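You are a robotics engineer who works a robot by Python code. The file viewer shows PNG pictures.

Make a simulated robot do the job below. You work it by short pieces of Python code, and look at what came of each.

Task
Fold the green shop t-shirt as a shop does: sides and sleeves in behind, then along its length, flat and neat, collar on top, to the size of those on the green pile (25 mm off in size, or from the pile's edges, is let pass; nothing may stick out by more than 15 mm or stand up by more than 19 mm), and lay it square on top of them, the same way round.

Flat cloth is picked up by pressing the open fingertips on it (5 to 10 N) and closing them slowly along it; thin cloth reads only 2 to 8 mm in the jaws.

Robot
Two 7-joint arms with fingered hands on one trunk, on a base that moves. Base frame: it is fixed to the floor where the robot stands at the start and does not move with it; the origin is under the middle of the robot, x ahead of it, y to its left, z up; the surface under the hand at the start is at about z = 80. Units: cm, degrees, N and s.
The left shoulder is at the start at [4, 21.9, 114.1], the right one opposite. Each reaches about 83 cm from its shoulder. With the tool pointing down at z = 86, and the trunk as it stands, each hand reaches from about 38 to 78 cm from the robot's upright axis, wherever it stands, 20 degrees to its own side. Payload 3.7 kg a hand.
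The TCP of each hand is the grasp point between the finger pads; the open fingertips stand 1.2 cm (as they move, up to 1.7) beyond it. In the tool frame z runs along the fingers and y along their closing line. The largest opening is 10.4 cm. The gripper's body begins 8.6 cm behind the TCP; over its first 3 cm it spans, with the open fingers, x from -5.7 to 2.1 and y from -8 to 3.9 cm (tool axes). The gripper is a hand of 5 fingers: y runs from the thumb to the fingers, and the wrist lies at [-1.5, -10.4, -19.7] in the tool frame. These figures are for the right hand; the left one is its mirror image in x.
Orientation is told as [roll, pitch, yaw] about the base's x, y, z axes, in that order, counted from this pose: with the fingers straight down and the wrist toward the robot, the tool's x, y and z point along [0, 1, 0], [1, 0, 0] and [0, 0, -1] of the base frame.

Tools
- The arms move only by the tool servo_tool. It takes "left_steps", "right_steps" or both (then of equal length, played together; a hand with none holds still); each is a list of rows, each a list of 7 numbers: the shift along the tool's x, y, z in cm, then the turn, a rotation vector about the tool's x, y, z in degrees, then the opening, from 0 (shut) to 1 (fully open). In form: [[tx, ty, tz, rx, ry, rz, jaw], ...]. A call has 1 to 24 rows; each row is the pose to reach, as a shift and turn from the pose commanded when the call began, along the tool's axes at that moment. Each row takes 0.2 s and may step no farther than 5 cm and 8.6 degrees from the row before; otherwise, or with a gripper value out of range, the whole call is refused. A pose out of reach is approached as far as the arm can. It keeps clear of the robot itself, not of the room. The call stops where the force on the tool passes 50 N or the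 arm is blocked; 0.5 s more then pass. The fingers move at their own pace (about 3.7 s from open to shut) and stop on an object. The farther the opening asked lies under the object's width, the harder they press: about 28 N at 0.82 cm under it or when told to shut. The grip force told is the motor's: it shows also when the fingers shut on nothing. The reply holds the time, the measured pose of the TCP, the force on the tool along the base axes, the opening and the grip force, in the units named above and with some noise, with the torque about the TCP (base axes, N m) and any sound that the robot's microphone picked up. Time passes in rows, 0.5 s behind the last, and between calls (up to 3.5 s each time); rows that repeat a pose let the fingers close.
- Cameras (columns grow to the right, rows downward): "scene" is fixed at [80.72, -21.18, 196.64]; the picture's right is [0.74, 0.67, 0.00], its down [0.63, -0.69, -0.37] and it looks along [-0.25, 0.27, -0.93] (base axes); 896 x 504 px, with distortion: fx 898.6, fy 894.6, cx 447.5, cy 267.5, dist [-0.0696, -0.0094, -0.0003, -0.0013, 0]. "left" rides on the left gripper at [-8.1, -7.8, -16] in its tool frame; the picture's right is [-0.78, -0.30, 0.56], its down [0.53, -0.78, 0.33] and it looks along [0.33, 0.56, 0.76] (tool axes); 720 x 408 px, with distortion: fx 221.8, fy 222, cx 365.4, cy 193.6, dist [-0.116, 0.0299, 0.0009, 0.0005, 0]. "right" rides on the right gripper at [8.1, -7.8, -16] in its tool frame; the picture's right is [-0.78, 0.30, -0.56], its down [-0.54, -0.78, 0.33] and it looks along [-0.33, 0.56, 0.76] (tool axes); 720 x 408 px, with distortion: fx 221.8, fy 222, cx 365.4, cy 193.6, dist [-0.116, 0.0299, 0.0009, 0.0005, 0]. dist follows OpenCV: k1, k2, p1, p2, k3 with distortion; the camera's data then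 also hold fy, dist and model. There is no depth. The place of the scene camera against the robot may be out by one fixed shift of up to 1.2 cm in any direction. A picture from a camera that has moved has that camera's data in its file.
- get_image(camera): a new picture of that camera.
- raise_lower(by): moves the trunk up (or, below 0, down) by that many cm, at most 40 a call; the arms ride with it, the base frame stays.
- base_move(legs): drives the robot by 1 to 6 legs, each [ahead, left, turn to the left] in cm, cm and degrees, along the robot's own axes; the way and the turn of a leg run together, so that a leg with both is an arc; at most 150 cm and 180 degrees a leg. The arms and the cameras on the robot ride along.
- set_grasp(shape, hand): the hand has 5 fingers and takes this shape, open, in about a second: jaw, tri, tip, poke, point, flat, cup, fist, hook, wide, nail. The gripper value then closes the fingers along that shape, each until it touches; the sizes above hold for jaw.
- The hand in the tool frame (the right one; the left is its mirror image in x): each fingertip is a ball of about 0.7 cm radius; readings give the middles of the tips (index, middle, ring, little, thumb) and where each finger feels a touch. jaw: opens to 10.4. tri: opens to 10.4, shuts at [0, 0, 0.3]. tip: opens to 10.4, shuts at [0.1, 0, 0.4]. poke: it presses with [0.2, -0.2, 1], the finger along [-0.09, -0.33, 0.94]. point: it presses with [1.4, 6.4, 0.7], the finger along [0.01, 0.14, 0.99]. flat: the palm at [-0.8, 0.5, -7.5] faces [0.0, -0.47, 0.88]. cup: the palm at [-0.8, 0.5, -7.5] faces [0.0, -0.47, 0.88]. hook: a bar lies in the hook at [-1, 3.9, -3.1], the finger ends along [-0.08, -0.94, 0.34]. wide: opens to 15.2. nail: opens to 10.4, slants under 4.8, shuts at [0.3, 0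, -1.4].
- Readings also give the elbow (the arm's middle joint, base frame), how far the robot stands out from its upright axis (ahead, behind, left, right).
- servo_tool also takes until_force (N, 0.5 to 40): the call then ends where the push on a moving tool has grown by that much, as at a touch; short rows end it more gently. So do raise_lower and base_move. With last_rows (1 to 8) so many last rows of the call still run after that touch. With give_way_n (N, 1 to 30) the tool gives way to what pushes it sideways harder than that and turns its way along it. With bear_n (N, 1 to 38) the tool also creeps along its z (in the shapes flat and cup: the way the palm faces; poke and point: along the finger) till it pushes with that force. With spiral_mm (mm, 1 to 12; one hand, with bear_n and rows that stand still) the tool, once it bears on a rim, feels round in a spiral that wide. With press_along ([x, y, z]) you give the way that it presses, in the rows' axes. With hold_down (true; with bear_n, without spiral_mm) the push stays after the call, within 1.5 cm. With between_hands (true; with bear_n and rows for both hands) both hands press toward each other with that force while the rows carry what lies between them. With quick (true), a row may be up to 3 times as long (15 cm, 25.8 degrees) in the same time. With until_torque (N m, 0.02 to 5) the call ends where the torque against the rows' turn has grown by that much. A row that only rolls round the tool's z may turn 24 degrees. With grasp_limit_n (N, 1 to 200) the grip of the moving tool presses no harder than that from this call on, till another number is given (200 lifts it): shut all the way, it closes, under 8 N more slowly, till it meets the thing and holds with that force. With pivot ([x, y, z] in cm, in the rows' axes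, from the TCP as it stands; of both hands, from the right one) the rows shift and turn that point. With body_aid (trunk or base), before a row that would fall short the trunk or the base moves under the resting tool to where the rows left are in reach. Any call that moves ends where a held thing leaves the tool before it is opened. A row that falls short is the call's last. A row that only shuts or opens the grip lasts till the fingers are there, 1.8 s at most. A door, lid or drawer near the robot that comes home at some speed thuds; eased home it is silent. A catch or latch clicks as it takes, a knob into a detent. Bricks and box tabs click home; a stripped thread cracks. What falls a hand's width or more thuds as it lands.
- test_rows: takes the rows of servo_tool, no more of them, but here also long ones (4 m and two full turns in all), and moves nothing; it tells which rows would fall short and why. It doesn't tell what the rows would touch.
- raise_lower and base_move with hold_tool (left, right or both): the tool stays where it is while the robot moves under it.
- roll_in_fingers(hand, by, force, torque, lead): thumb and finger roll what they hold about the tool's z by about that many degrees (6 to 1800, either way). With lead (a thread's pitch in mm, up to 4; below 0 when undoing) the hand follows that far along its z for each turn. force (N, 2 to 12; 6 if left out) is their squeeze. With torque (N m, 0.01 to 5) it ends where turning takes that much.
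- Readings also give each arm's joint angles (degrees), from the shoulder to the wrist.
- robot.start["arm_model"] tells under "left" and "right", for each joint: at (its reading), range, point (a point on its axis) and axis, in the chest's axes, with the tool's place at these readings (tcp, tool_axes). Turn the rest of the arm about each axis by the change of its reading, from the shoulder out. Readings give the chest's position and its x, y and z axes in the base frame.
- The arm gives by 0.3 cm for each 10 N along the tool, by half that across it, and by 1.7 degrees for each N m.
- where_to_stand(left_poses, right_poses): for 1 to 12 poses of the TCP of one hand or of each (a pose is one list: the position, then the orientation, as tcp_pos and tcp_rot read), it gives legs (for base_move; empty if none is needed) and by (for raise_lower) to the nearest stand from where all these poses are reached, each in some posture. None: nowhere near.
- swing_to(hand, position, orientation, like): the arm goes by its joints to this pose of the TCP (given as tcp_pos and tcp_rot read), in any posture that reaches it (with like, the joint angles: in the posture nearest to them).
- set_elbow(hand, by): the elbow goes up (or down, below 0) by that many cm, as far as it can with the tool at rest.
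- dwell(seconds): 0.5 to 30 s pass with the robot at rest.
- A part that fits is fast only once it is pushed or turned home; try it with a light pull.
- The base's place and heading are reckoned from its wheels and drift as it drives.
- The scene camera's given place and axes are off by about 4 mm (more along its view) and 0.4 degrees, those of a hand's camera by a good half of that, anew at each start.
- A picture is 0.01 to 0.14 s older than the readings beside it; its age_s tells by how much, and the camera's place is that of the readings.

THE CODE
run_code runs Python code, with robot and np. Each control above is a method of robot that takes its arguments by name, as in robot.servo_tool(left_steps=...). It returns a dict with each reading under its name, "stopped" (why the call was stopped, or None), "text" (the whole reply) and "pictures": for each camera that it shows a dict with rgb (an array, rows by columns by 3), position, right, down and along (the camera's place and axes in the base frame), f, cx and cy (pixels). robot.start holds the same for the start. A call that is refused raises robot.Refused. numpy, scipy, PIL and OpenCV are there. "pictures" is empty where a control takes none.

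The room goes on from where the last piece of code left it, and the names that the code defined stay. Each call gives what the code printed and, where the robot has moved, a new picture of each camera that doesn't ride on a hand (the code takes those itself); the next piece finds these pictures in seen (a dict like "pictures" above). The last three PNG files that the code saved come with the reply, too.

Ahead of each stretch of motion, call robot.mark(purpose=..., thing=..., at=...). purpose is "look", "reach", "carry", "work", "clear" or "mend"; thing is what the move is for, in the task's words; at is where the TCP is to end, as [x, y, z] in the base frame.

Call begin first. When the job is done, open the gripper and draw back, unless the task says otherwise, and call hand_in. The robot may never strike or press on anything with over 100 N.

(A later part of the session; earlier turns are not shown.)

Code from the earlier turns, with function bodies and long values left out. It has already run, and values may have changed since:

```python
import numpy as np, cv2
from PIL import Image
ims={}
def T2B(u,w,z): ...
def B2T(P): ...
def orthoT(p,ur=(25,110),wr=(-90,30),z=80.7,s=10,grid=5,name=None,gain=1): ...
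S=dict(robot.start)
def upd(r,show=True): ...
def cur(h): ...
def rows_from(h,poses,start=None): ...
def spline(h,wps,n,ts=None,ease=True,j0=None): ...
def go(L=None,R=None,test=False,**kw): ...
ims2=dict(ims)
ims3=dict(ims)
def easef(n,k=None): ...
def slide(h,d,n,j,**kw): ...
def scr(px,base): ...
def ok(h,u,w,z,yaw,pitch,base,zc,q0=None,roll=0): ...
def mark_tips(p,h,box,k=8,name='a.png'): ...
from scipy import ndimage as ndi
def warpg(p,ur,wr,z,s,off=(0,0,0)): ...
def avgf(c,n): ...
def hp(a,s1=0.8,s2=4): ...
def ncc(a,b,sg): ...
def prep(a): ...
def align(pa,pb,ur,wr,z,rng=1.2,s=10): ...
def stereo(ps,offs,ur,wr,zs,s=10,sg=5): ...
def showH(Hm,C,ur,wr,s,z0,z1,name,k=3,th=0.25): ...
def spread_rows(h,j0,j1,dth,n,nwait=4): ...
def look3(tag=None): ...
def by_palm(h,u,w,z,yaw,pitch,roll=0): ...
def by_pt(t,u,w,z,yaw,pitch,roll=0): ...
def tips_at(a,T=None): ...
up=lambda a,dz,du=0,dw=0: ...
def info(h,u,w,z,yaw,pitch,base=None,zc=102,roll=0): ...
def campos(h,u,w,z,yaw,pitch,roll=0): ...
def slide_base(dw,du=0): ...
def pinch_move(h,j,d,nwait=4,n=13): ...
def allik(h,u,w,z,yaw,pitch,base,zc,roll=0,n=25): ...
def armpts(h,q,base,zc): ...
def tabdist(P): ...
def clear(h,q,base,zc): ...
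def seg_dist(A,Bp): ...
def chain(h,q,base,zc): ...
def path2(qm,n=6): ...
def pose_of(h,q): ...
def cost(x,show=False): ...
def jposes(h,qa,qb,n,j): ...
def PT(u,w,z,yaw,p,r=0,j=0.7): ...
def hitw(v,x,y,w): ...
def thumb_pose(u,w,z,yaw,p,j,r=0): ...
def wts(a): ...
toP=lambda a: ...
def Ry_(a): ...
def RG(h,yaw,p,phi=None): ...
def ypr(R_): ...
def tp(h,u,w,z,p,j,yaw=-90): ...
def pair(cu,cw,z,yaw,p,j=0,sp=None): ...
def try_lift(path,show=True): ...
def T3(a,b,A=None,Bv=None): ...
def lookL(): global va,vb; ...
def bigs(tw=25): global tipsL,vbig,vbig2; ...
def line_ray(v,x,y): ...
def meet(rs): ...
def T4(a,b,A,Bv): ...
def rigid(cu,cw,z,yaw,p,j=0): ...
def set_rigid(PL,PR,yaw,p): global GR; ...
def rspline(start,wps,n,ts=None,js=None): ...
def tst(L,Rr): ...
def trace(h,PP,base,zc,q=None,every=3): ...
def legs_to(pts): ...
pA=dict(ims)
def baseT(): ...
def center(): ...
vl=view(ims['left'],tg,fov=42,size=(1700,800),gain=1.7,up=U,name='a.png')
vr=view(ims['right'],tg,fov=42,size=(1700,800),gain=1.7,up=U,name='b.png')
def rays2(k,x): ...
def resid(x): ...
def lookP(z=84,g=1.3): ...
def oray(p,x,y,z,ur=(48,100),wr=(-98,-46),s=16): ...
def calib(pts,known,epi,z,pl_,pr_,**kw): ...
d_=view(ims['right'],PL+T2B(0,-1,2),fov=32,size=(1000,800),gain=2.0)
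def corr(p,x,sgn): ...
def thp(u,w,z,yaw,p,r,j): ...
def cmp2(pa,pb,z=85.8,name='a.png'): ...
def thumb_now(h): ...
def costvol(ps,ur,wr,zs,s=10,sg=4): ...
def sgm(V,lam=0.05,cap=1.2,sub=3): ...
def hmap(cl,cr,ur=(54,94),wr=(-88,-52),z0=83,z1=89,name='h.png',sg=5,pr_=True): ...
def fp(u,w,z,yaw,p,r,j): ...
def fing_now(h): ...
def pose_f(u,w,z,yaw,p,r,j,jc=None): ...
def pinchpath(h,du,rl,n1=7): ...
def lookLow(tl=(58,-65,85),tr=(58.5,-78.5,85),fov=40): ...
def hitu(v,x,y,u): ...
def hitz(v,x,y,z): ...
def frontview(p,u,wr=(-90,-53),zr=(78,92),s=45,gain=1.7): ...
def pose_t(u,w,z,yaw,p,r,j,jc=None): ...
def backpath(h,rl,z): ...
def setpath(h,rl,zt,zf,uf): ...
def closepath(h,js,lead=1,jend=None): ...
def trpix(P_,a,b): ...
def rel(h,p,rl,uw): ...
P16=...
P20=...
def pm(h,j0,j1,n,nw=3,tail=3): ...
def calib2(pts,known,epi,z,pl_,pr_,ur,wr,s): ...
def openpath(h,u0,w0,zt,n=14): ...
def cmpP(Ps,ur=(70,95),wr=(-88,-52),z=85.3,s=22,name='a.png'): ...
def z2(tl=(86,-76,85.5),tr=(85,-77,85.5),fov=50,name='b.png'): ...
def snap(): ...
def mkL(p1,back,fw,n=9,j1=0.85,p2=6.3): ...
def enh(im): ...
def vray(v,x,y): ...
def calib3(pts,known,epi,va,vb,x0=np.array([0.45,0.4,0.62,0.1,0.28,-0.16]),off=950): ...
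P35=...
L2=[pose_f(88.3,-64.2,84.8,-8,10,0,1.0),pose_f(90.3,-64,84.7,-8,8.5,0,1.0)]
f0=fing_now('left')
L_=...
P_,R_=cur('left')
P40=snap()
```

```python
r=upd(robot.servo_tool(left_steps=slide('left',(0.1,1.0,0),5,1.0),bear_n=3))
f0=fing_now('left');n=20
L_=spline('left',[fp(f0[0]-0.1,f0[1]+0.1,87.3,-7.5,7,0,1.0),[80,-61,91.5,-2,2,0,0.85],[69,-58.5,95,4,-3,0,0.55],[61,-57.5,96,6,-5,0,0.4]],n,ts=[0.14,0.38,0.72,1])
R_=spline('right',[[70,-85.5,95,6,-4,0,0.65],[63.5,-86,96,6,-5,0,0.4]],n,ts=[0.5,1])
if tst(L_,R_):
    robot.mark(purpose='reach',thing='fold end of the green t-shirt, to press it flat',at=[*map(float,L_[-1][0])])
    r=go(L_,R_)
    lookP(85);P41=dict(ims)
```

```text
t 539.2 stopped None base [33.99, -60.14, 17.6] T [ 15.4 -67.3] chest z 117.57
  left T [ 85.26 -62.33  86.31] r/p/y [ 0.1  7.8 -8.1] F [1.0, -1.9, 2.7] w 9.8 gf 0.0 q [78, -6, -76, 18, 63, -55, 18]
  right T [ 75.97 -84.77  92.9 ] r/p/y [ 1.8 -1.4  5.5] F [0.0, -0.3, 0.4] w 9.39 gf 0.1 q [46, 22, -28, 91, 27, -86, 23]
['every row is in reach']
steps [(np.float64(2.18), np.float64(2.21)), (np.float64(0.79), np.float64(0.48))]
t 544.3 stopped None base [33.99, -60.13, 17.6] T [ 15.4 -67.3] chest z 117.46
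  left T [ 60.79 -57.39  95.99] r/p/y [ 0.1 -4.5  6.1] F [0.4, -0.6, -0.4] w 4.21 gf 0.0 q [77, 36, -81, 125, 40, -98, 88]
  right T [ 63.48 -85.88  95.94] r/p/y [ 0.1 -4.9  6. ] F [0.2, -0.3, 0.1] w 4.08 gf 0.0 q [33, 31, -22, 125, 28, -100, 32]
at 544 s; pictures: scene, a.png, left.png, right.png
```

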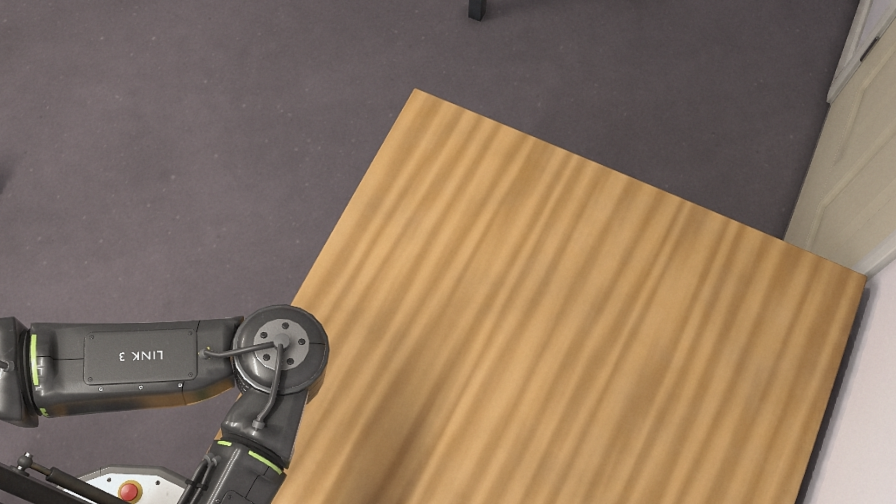

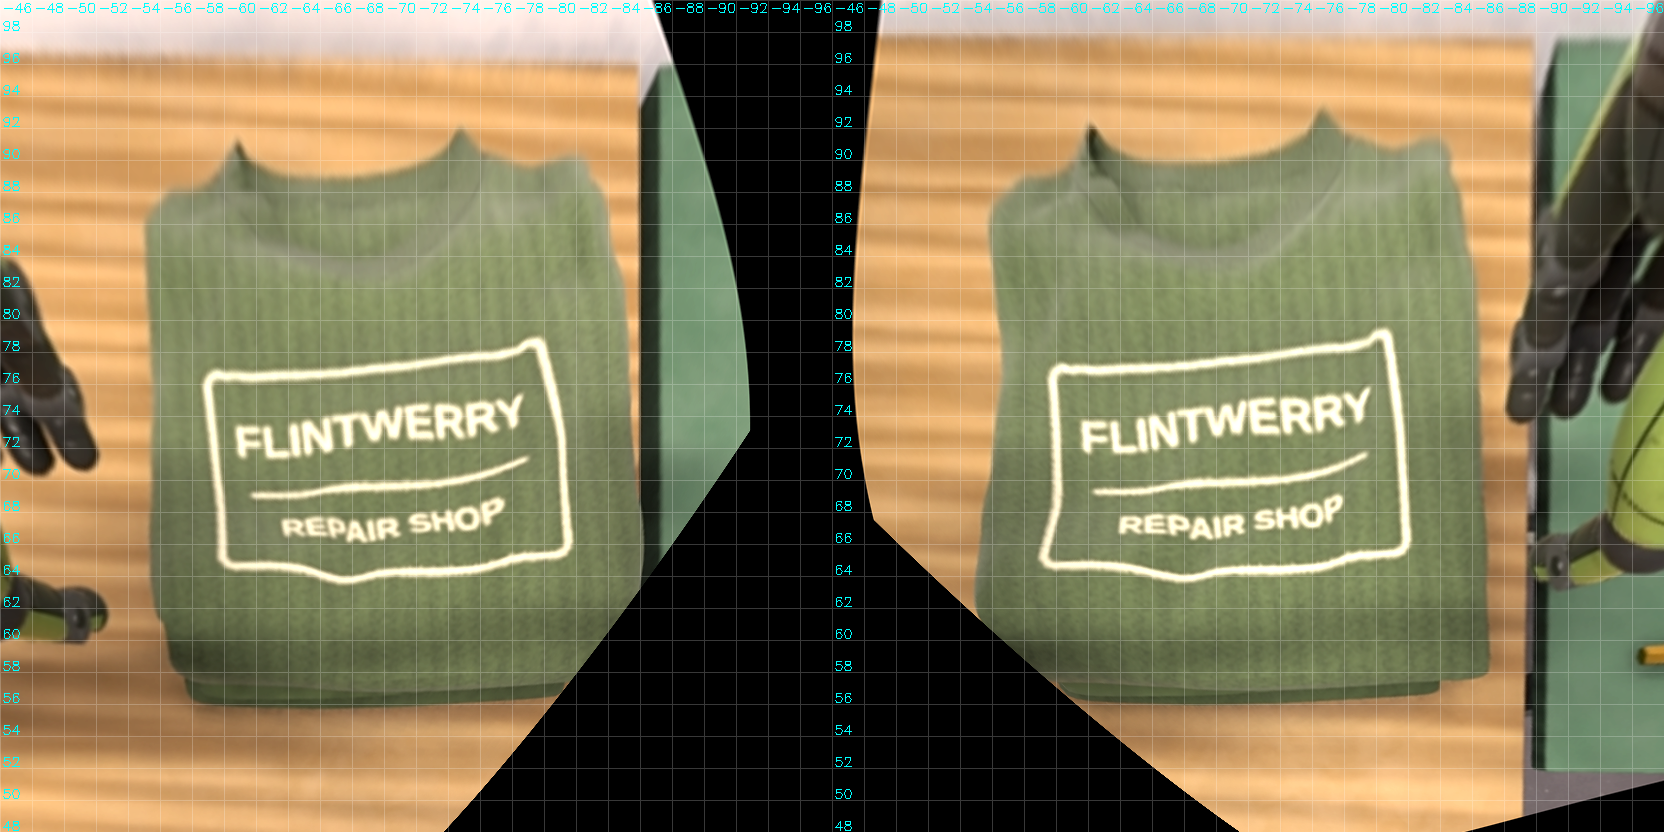

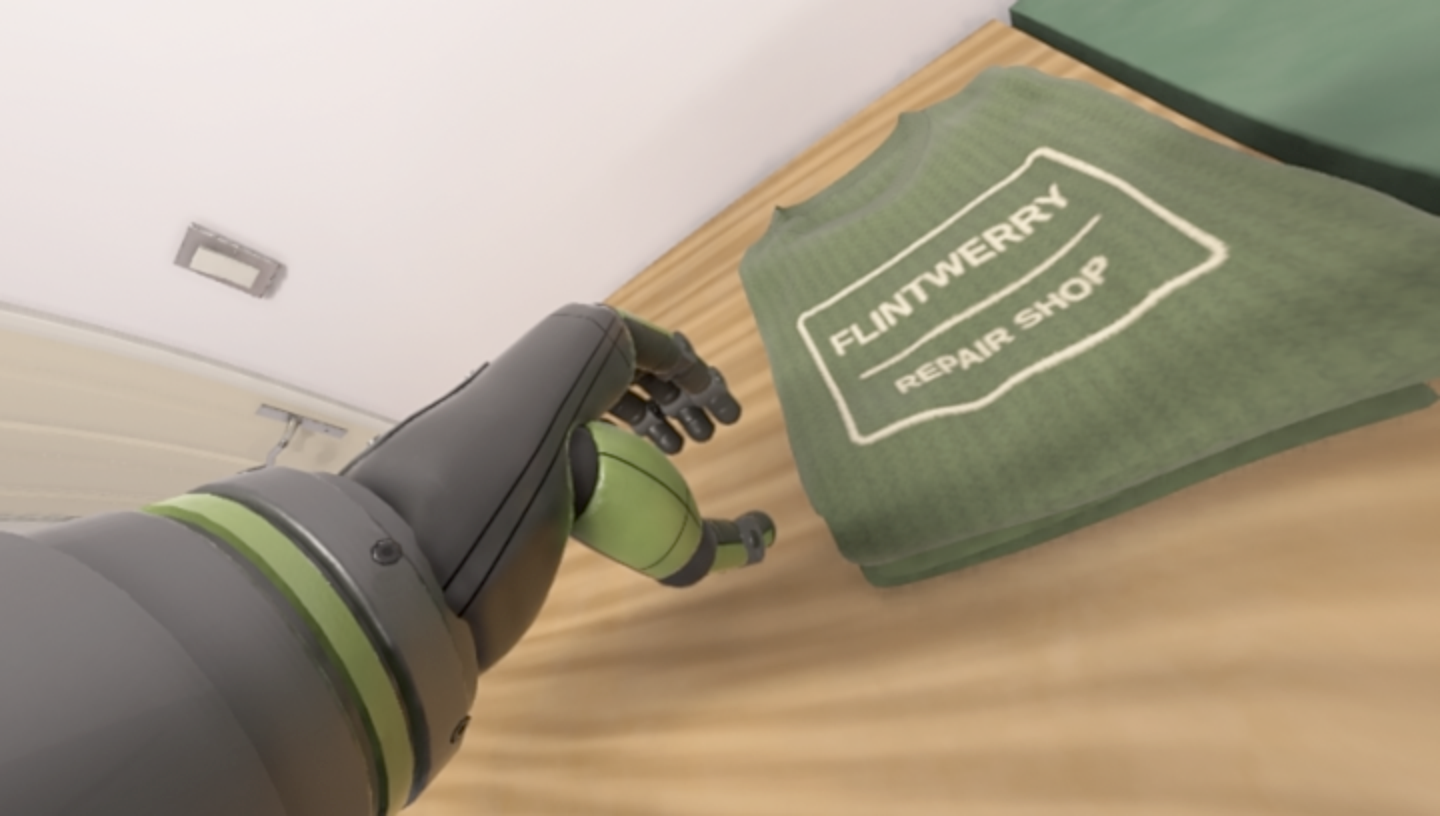

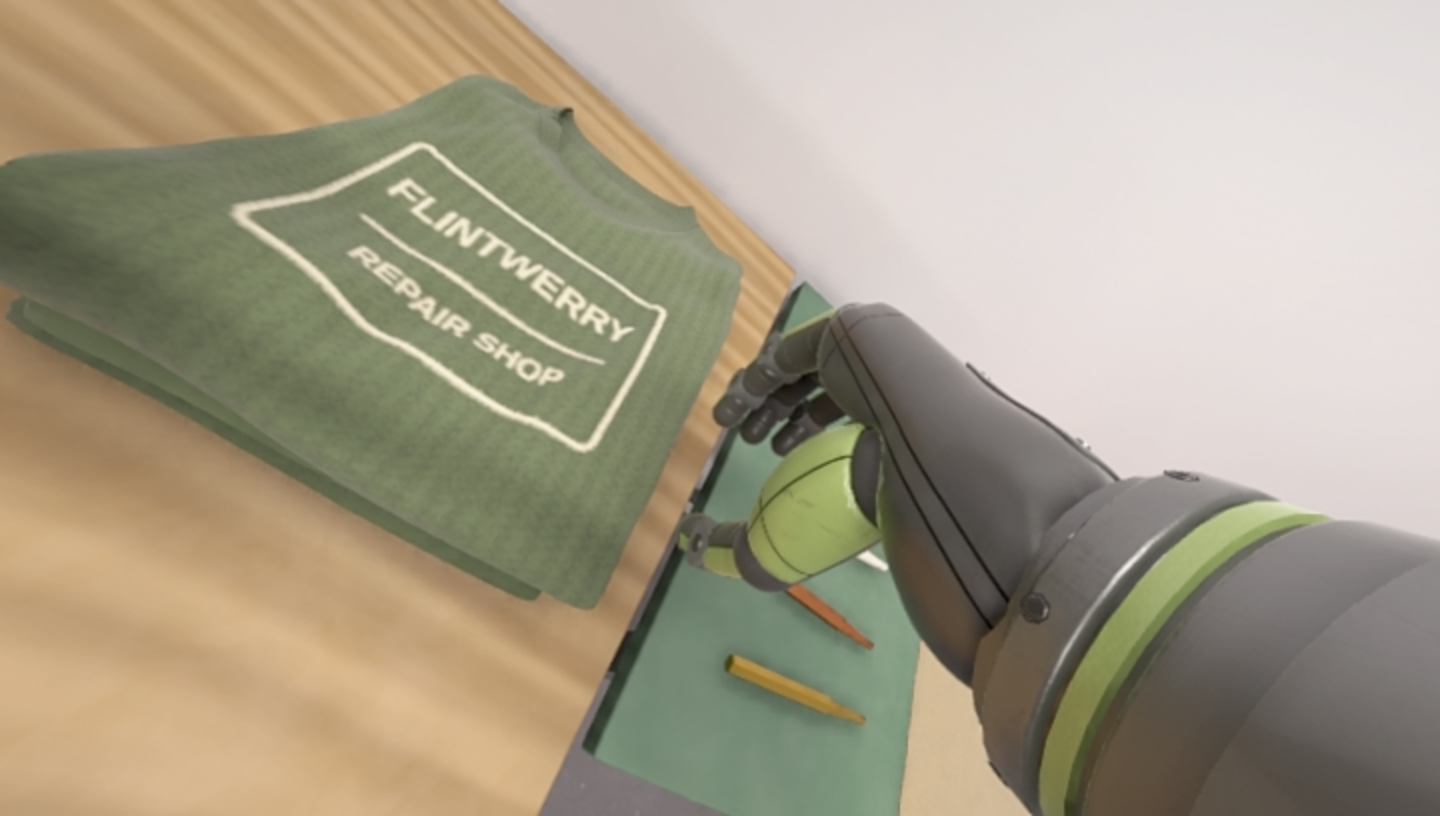

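```python
def big(P,ur=(52,100),wr=(-92,-52),z=85,s=22,name='a.png',gain=1.4):
    Image.fromarray(np.hstack([orthoT(P[c],ur,wr,z=z,s=s,grid=2,gain=gain) for c in('left','right')])).save(name)
big(P41)
```

```text
at 544 s; pictures: a.png
```

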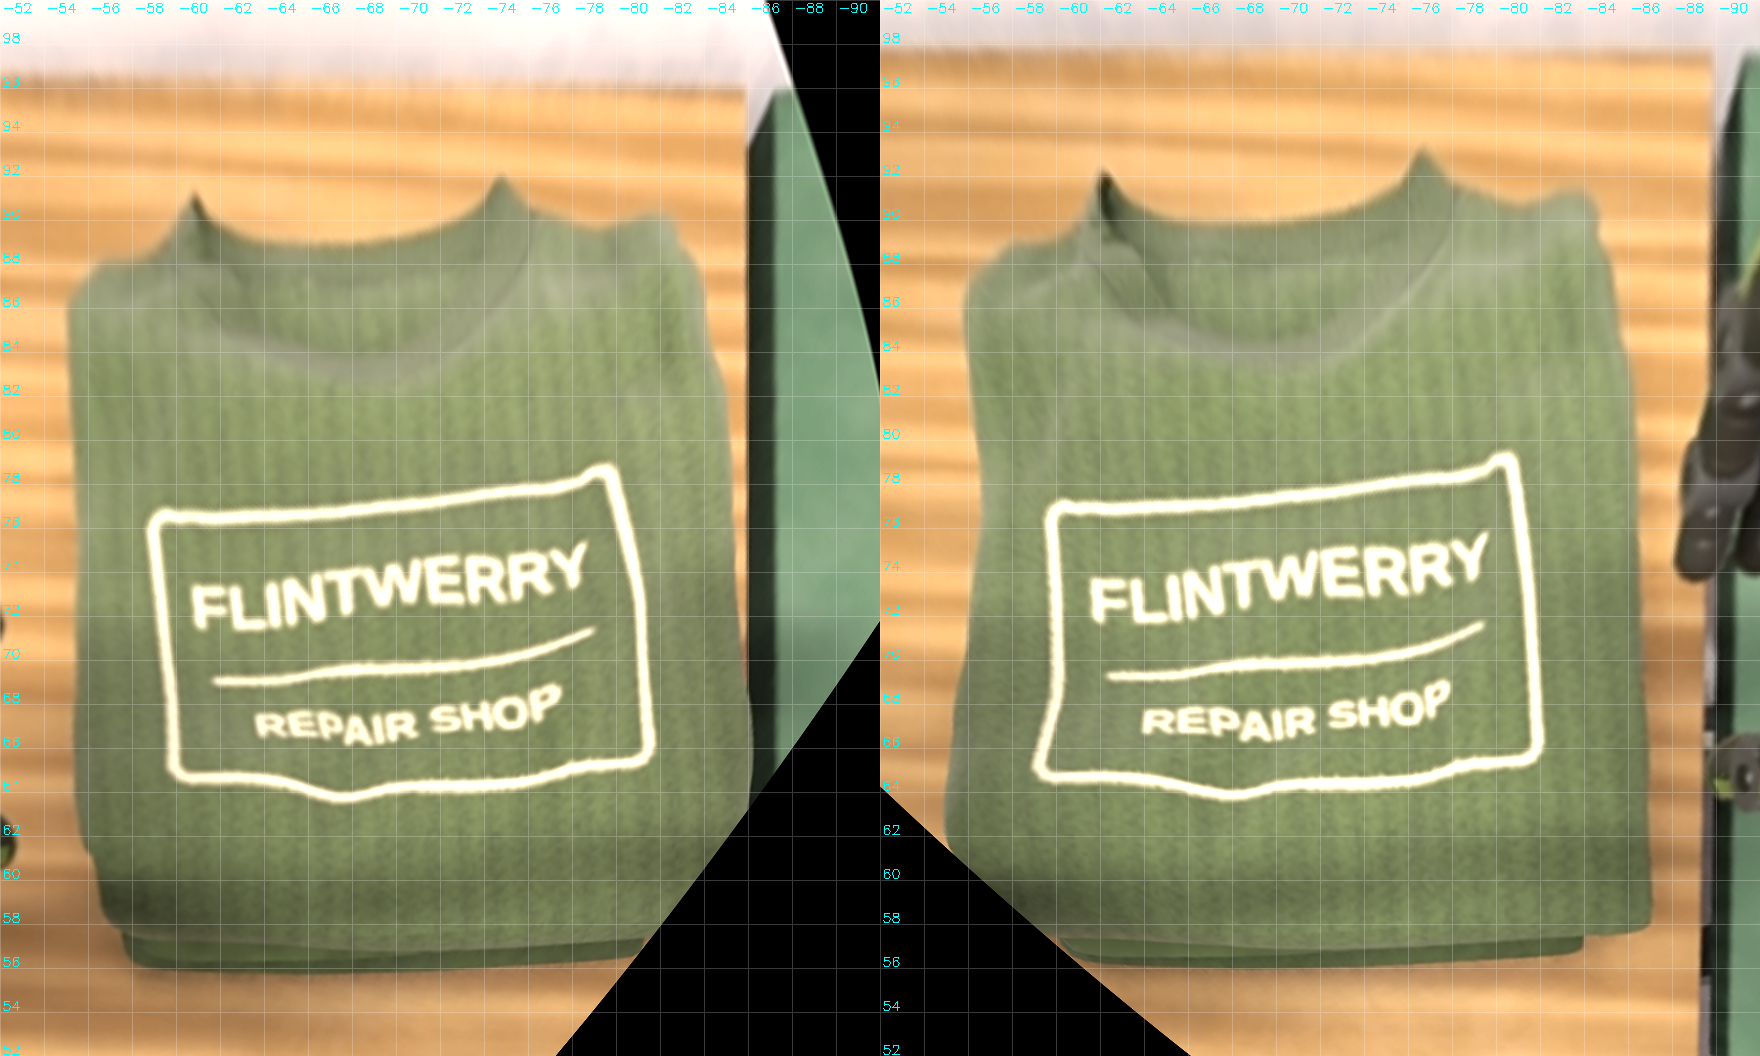

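```python
pts={'tc':((747,88),(1712,53)),'TL':((158,517),(1056,508)),'TR':((605,470),(1506,459)),'BL':((178,773),(1042,772)),'BR':((647,755),(1535,752)),'tipL':((195,192),(1102,171)),'tipR':((501,176),(1422,148)),'l1':((215,681),(1110,676)),'l2':((592,631),(1481,625)),'dip':((343,797),(1232,795))}
x=calib2(pts,{'tc':80.4},['TL','TR','BL','BR','tipL','tipR','l1','l2','dip'],85,P41['left'],P41['right'],(52,100),(-92,-52),22)
cl=corr(P41['left'],x,-1);cr=corr(P41['right'],x,1)
Hm,C=hmap(cl,cr,ur=(54,94),wr=(-90,-52))
```

```text
[ 0.39  0.46  0.35  0.11  0.26 -0.16]
   tc [104.5 -90.7  80.4] 0.03
   TL [ 76.3 -59.8  85.5] 0.0
   TR [ 77.9 -79.8  86. ] 0.02
   BL [ 63.5 -61.3  88.2] 0.01
   BR [ 64.8 -81.   86.9] 0.03
   tipL [ 92.  -61.5  84.9] 0.01
   tipR [ 93.8 -75.9  84.2] 0.02
   l1 [ 68.7 -62.4  85.7] 0.01
   l2 [ 70.2 -78.8  86.8] 0.01
   dip [ 63.3 -68.1  86.2] 0.01
       -56   -58   -60   -62   -64   -66   -68   -70   -72   -74   -76   -78   -80   -82   -84
  90  84.3  84.2  84.3  85.1  84.3  84.3  84.3  84.3  84.3  84.2  84.3  84.3  84.5  85.4  86.6
  88  84.9  84.9  84.6  85.1  84.0  84.2  84.2  84.2  84.2  84.3  84.8  84.9  85.1  86.1  85.8
  86  85.4  85.4  85.4  85.4  84.3  84.3  84.2  84.2  84.3  84.9  85.2  85.7  86.0  86.6  86.4
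  84  85.7  85.8  85.7  85.7  85.5  85.2  85.1  84.8  84.9  85.4  85.8  85.8  86.0  86.3  83.3
  82  85.4  85.7  85.7  86.0  86.0  86.0  85.7  85.5  85.5  85.5  85.7  85.7  85.8  86.1  86.4
  80  85.1  85.4  85.5  85.7  85.8  85.7  85.4  85.4  85.4  85.2  85.4  85.4  86.0  86.4  86.6
  78  84.8  85.4  85.5  85.4  85.5  85.4  85.2  85.2  85.2  85.2  85.4  85.4  86.3  86.6  86.6
  76  85.1  85.5  85.5  85.4  85.4  85.4  85.4  85.4  85.5  85.7  85.7  85.7  86.3  86.6  86.6
  74  85.5  85.7  85.5  85.4  85.2  85.4  85.5  85.8  85.8  85.8  85.7  85.8  86.6  86.6  86.6
  72  85.7  86.1  85.7  85.4  85.2  85.4  85.7  86.0  86.0  85.7  85.7  86.0  86.9  86.7  86.4
  70  86.1  86.4  86.0  85.7  85.4  85.4  85.7  85.7  85.7  85.5  85.8  86.4  87.0  86.9  86.7
  68  86.6  86.9  86.3  86.1  86.0  86.0  85.7  85.4  85.5  85.7  86.0  86.7  87.0  86.9  86.7
  66  87.0  87.3  87.2  87.0  86.4  86.3  85.7  85.5  85.7  85.8  86.0  86.9  86.9  86.9  86.9
  64  87.2     .  88.1  87.9  87.6  87.3  86.3  86.3  86.1  86.1  86.1  86.9  86.9  86.9  86.9
  62  81.5  85.8  88.5  88.2  87.8  87.3  86.6  86.4  85.8  85.7  86.1  86.7  86.7  86.7     .
  60  81.0  81.2  88.1  87.8  87.3  87.0  86.7  85.8  85.5  85.7  86.1  86.4  86.6  86.6     .
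  58     .     .  83.7  86.9  86.6  86.4  86.0  85.7  85.7  85.8  86.0  86.0  81.0  81.0     .
at 544 s; pictures: h.png
```

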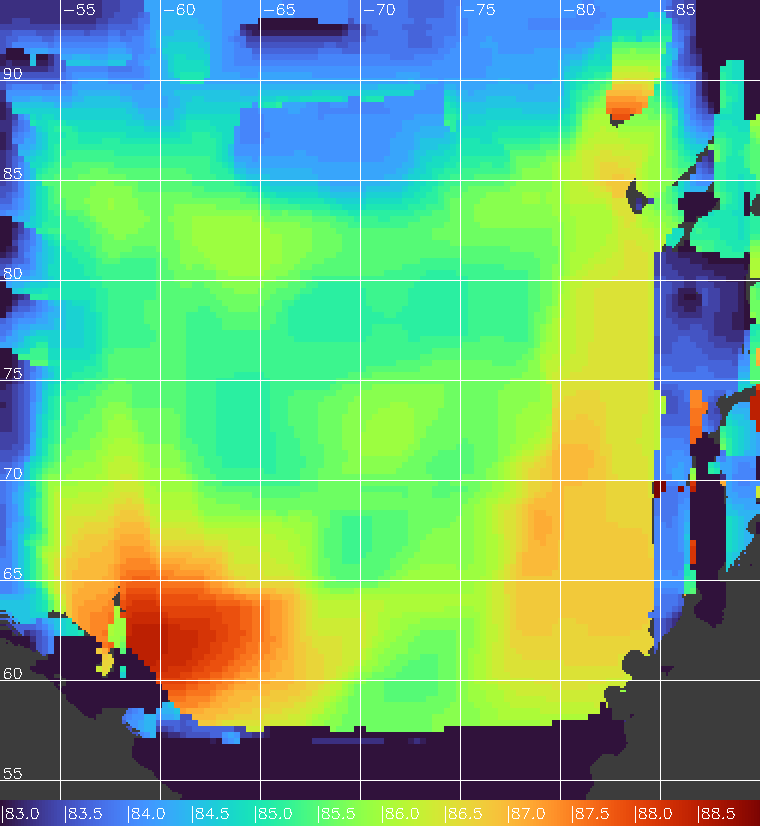

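```python
def ispic(v): return isinstance(v,dict) and 'rgb' in v and 'position' in v
for n,v in list(globals().items()):
    if n.startswith('_'): continue
    if ispic(v): print(n,B2T(v['position']).round(1),v['rgb'].shape)
    elif isinstance(v,dict) and not (n[0]=='P' and n[1:].isdigit()):
        for k,vv in v.items():
            if ispic(vv): print(n,k,B2T(vv['position']).round(1))
    elif isinstance(v,(list,tuple)) and len(v) and ispic(v[0]):
        print(n,len(v),[B2T(q['position']).round(0) for q in v if ispic(q)])
import os;print(os.listdir('.'))
```

```text
seen scene [ 71.3 -43.4 196.6]
ims scene [ 72.1 -42.8 196.6]
ims left [ 52.7 -66.3 111.3]
ims right [ 53.6 -78.9 111.2]
ims0 scene [ 71.3 -43.4 196.6]
ims0 left [ 46.8   3.1 121.2]
ims0 right [ 38.4 -22.6 123.4]
pl [ 79.1 -67.6 102.3] (408, 720, 3)
ims1 scene [ 71.3 -43.4 196.6]
ims1 left [ 49.2  -0.5 121.2]
ims1 right [ 48.2 -27.4 123.4]
ims2 scene [ 71.3 -43.4 196.6]
ims2 left [ 47.1   5.5 114.1]
ims2 right [ 50.7 -38.5 120.2]
ims3 scene [ 71.3 -43.4 196.6]
ims3 left [46.6  5.3 97.4]
ims3 right [ 46.5 -40.8  97.6]
ims4 scene [ 71.3 -43.4 196.6]
ims4 left [ 15.5   6.4 129.2]
ims4 right [ 15.5 -39.9 129.2]
V [ 50.7 -37.1 103.9] (700, 1400, 3)
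s_ [ 72.1 -42.8 196.6] (504, 896, 3)
V2 [ 44.4 -51.4 105.7] (900, 1000, 3)
pr [ 78.7 -74.  102.5] (408, 720, 3)
ps [ 72.1 -42.8 196.6] (504, 896, 3)
vl [ 47.6 -70.5 129.3] (800, 1700, 3)
vr [ 47.9 -83.1 131.6] (800, 1700, 3)
old scene [ 71.3 -43.4 196.6]
old left [ 60.3  -5.8 103.2]
old right [ 52.3 -35.  105.5]
va [ 79.3 -67.6 102.7] (850, 950, 3)
vb [ 78.1 -72.9 103.6] (850, 950, 3)
pl2 [71.1 50.6 87.6] (408, 720, 3)
pr2 [ 49.7  13.3 109.6] (408, 720, 3)
vc [71.1 50.6 87.6] (760, 1500, 3)
vd [ 77.3  38.6 105.5] (760, 1500, 3)
p_ left [ 71.9 -67.2  98.4]
p_ right [ 70.7 -77.4  98.8]
vbig [58.  43.9 81.5] (1000, 1100, 3)
vbig2 [70.  41.9 80.6] (1000, 900, 3)
v [58.2 42.  82.9] (1000, 1100, 3)
vv [ 77.3  38.6 105.5] (700, 900, 3)
vv2 [71.1 50.6 87.6] (700, 900, 3)
pA scene [ 72.1 -42.8 196.6]
pA left [ 56.9 -31.  130.2]
pA right [ 55.9 -43.4 132.5]
d_ [ 62.  -82.8 121.9] (800, 1000, 3)
cl [ 52.5 -66.5 111.5] (408, 720, 3)
cr [ 53.7 -78.7 111. ] (408, 720, 3)
p0 scene [ 72.1 -42.8 196.6]
p0 left [ 72.3 -68.4  99.5]
p0 right [ 72.6 -77.1 101. ]
p2 scene [ 72.1 -42.8 196.6]
p2 left [ 74.7 -68.3  99.4]
p2 right [ 75. -77. 101.]
['now.json', '.link', 'left0.png', 'z18.png', 'z10.png', '.new', 'a.png', 'z25.png', '.mark', 'c.png', 'h.png', '.shown', 'right0.png', 'scene0.png', 'printed.txt', 'left.png', 'pics', 'b.png', 'right.png']
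at 544 s; pictures: none, as the robot has not moved
```

```python
ps_=[vl,vr,pA['right'],ims2['right'],ims3['right'],d_]
out=[orthoT(q,(50,98),(-92,-50),z=83,s=14,grid=2,gain=1.2) for q in ps_]
Image.fromarray(np.vstack([np.hstack(out[:3]),np.hstack(out[3:])])).save('a.png')
```

```text
at 544 s; pictures: a.png
```

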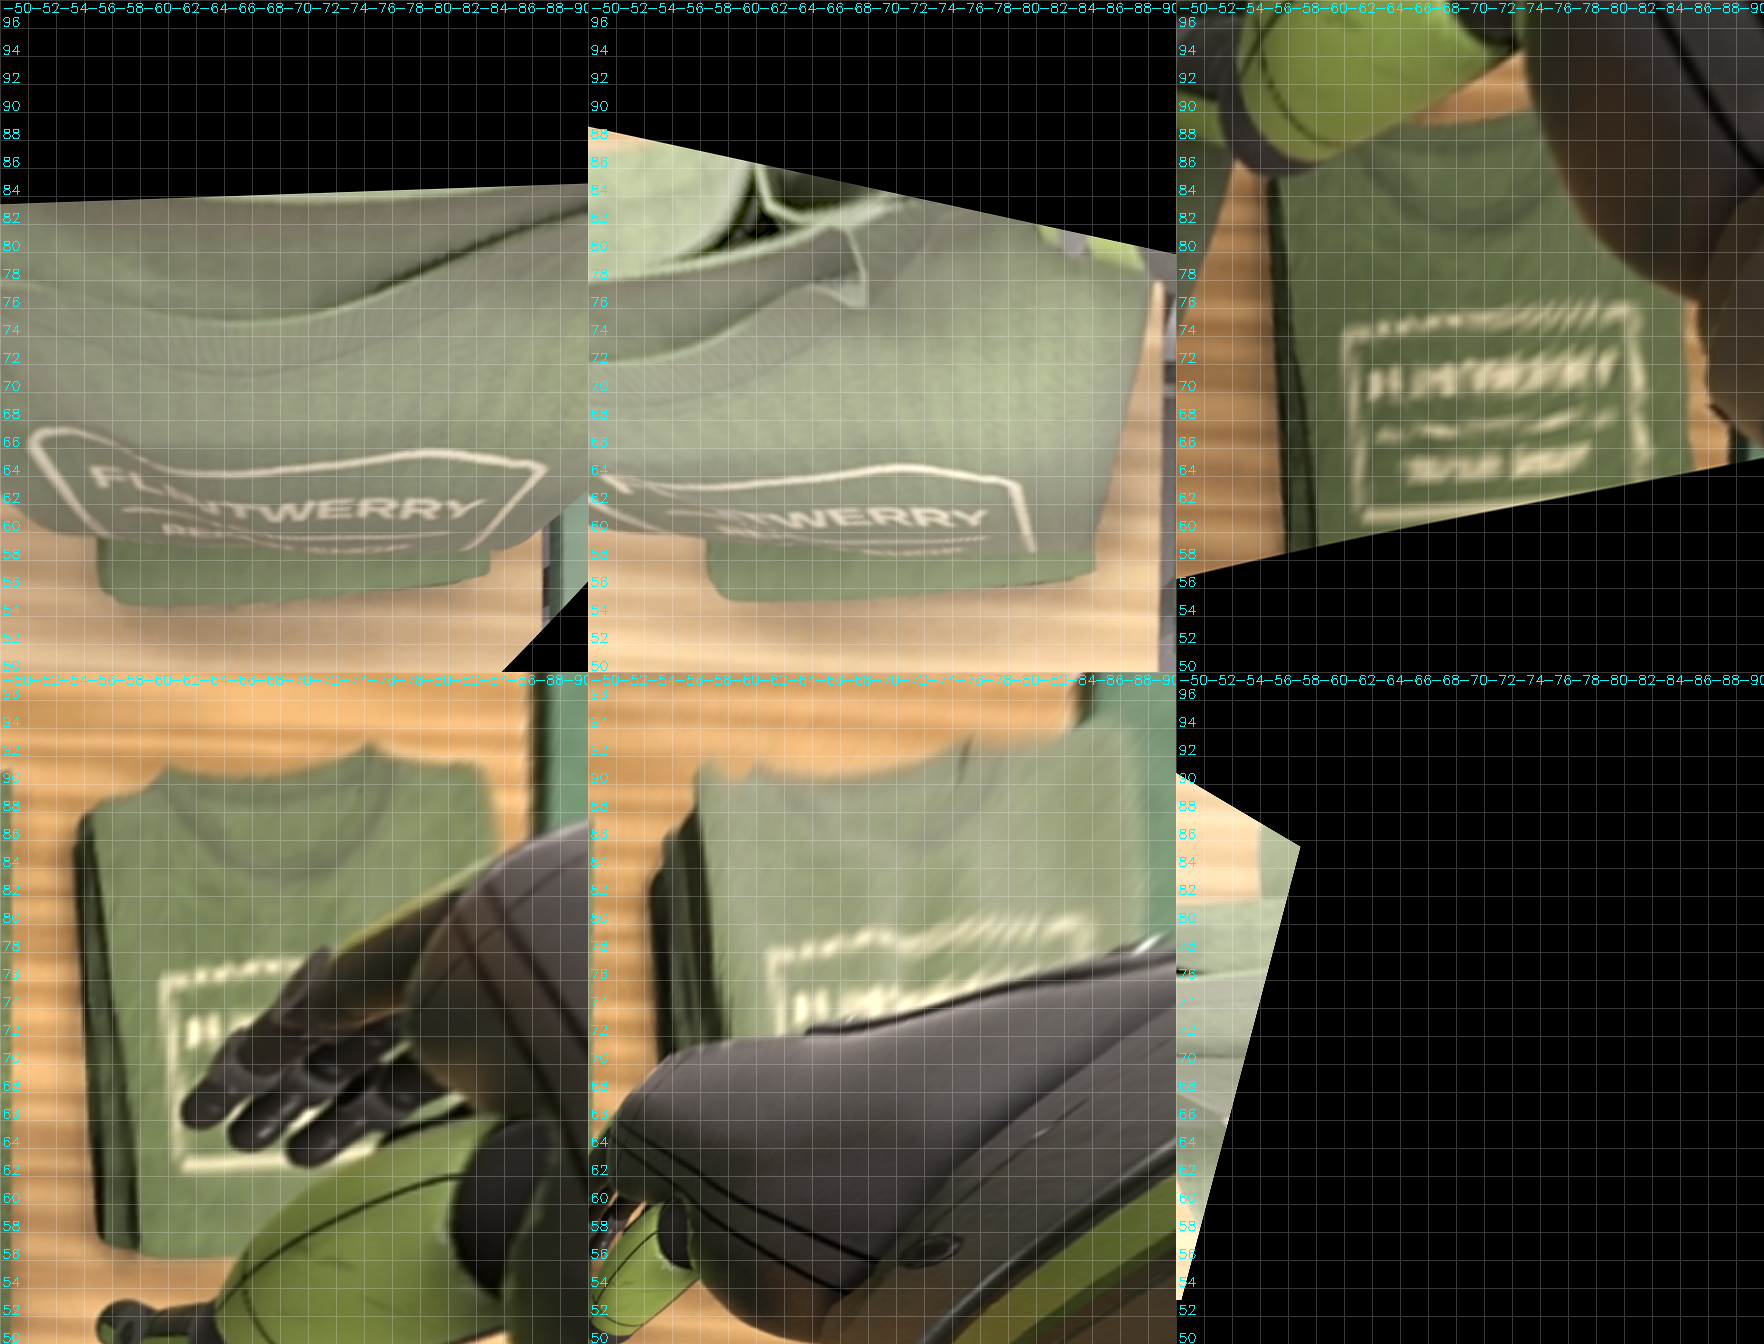

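```python
def sil(p,us,side,z=85.5,s=20):
    wr=(-89,-51)
    im=orthoT(p,(54,96),wr,z=z,s=s,grid=0).astype(float)
    im=ndi.gaussian_filter(im,(2,1,0))
    f=(im[...,0]-im[...,1])/(im[...,0]+im[...,1]+1)   # >0 wood, <0 cloth
    ok_=im.sum(2)>20
    out=[]
    for u in us:
        r=int((96-u)*s);row=f[r];c=int((wr[1]+70)*s)
        st=-1 if side=='L' else 1
        while 0<c<len(row)-1 and row[c]<0.025 and ok_[r,c]: c+=st
        out.append(wr[1]-c/s if (0<c<len(row)-1 and ok_[r,min(len(row)-1,max(0,c+5*st))]) else np.nan)
    return np.array(out)
def edges(cl,cr,z=85.5,us=np.arange(58,90,2)):
    a=B2T(cl['position']);b=B2T(cr['position']);res={}
    for side in 'LR':
        wl=sil(cl,us,side,z);wr_=sil(cr,us,side,z)
        kl=(wl-a[1])/(z-a[2]);kr=(wr_-b[1])/(z-b[2])
        dz=(wr_-wl)/(kl-kr)
        res[side]=(wl,wr_,wl+kl*dz,z+dz)
    for i,u in enumerate(us):
        L,R=res['L'],res['R'];print('%3d  L %6.1f %6.1f -> %6.1f z%5.1f | R %6.1f %6.1f -> %6.1f z%5.1f | width %5.1f'%(u,L[0][i],L[1][i],L[2][i],L[3][i],R[0][i],R[1][i],R[2][i],R[3][i],L[2][i]-R[2][i]))
    return res
res=edges(cl,cr)
Image.fromarray(np.hstack([orthoT(q,(52,72),(-90,-52),z=82,s=24,grid=1,gain=1.6) for q in (cl,cr)])).save('b.png')
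Image.fromarray(np.hstack([orthoT(q,(52,96),(-90,-52),z=85.8,s=24,grid=2,gain=1.5) for q in (cl,cr)])).save('a.png')
```

```text
58  L  -58.0    nan ->    nan z  nan | R    nan  -86.2 ->    nan z  nan | width   nan
 60  L  -57.1    nan ->    nan z  nan | R    nan  -86.2 ->    nan z  nan | width   nan
 62  L  -56.5  -54.9 ->  -57.6 z 88.3 | R    nan  -86.1 ->    nan z  nan | width   nan
 64  L  -69.8  -65.2 ->  -68.9 z 92.6 | R  -73.5  -86.1 ->  101.8 z735.1 | width -170.7
 66  L  -60.7  -59.5 ->  -61.2 z 87.7 | R  -81.8  -81.2 ->  -81.1 z 86.6 | width  19.9
 68  L  -60.6  -60.0 ->  -60.8 z 86.6 | R  -76.5  -76.5 ->  -76.5 z 85.4 | width  15.6
 70  L  -60.3  -60.0 ->  -60.4 z 86.1 | R  -81.5  -81.0 ->  -80.9 z 86.6 | width  20.5
 72  L  -56.2  -56.1 ->  -56.4 z 85.8 | R  -81.5  -80.8 ->  -80.7 z 86.7 | width  24.4
 74  L  -56.4  -56.4 ->  -56.4 z 85.6 | R  -71.3  -71.5 ->  -71.4 z 85.1 | width  14.9
 76  L  -56.4  -56.6 ->  -56.1 z 85.0 | R  -80.7  -85.5 ->  -90.0 z 68.5 | width  33.9
 78  L  -56.2  -56.5 ->  -56.0 z 84.9 | R  -80.1  -85.5 ->  -90.9 z 65.0 | width  34.9
 80  L  -56.1  -56.2 ->  -56.1 z 85.3 | R  -85.7  -85.3 ->  -85.1 z 86.2 | width  29.0
 82  L  -56.1  -56.1 ->  -56.1 z 85.5 | R  -85.5  -85.2 ->  -85.0 z 86.2 | width  28.9
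 84  L  -56.0  -55.9 ->  -56.1 z 85.8 | R  -84.8  -84.6 ->  -84.5 z 86.0 | width  28.4
 86  L  -56.2  -56.1 ->  -56.3 z 85.7 | R  -84.6  -84.3 ->  -84.2 z 86.1 | width  27.9
 88  L  -59.9  -60.2 ->  -59.6 z 84.6 | R  -84.0  -83.7 ->  -83.5 z 86.2 | width  23.9
at 544 s; pictures: b.png, a.png
```

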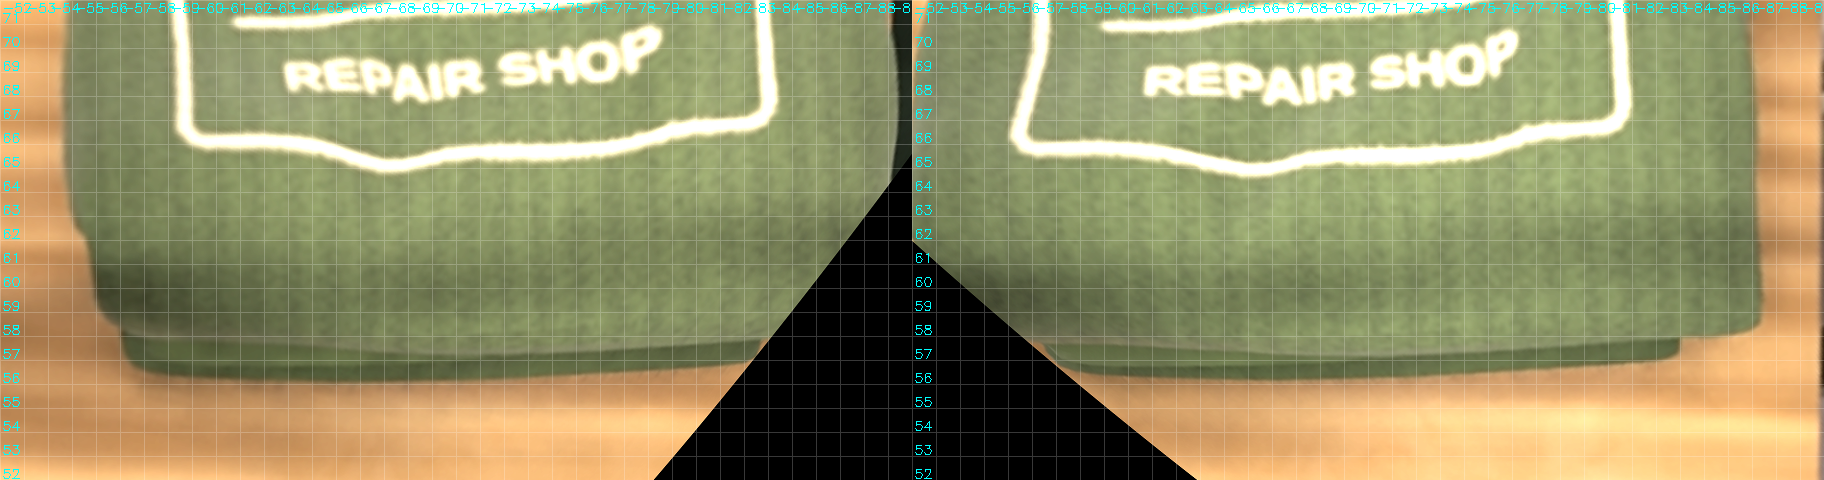

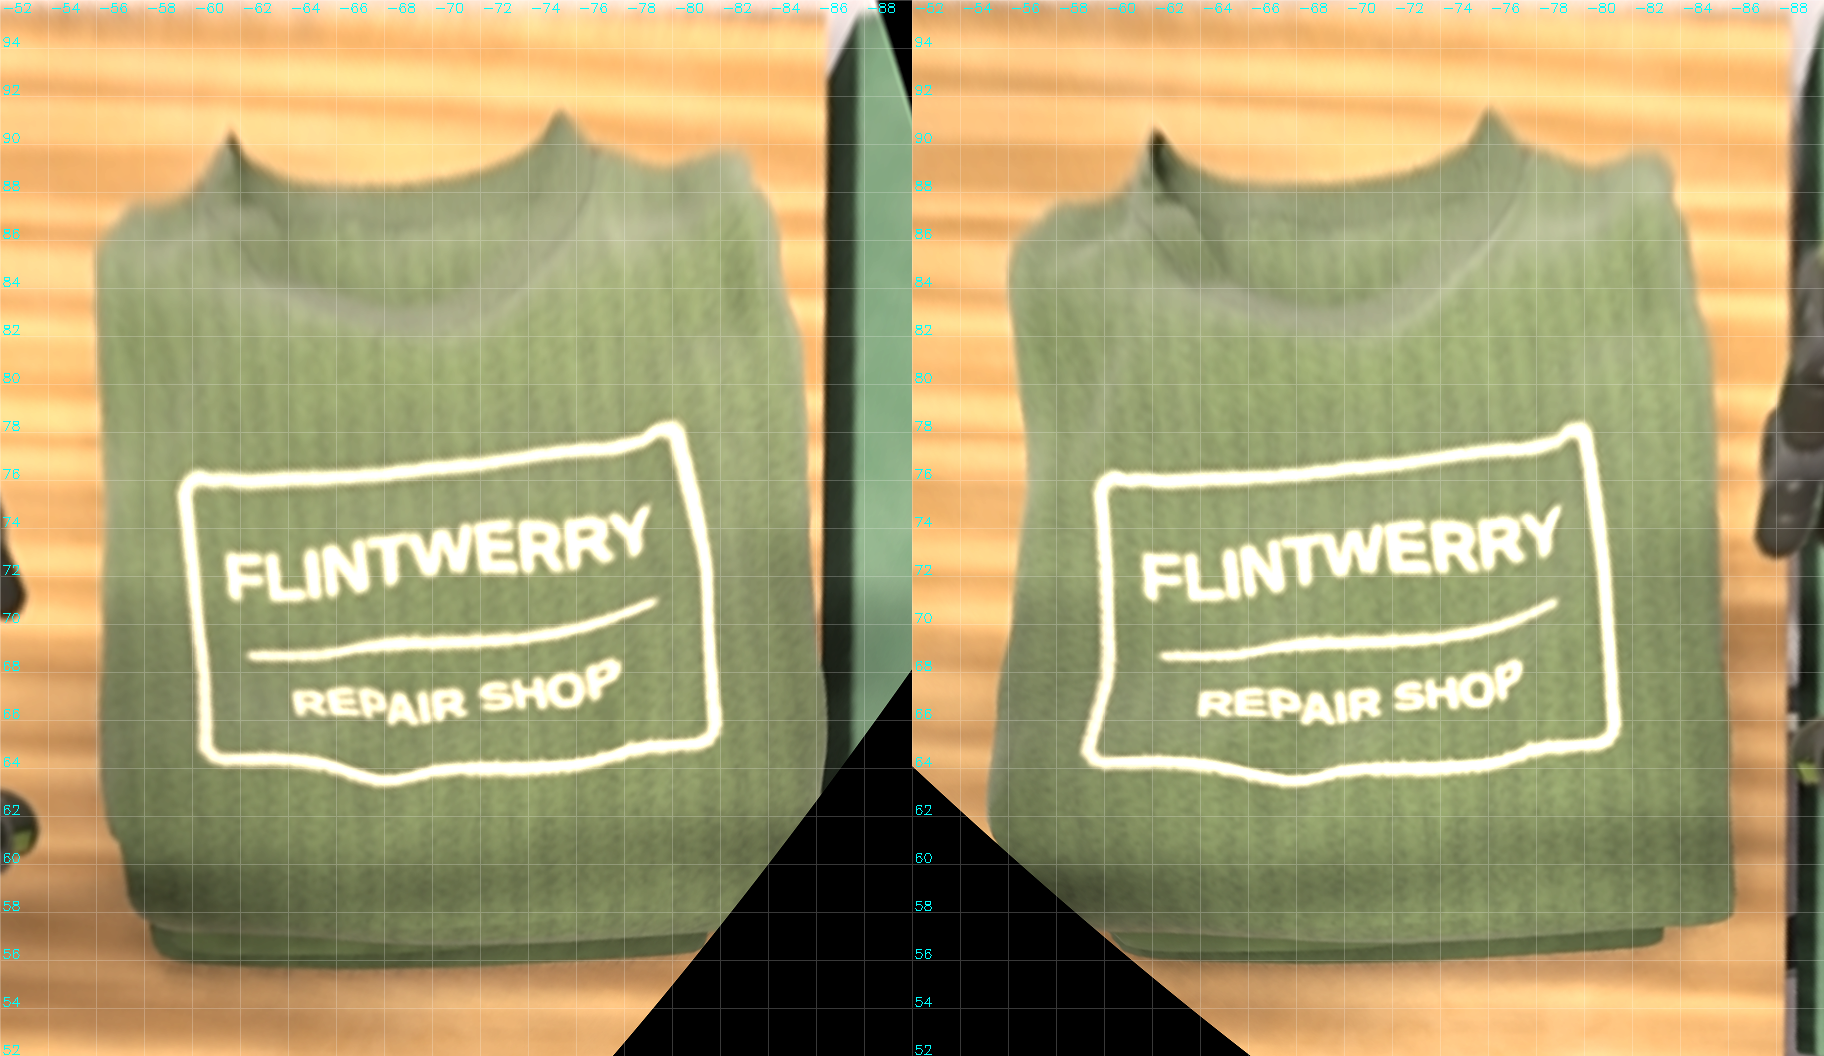

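```python
big(P16,ur=(78,102),wr=(-92,-52),z=83,s=22,name='a.png',gain=1.3)
big(P20,ur=(78,102),wr=(-92,-52),z=83,s=22,name='b.png',gain=1.3)
```

```text
at 544 s; pictures: a.png, b.png
```

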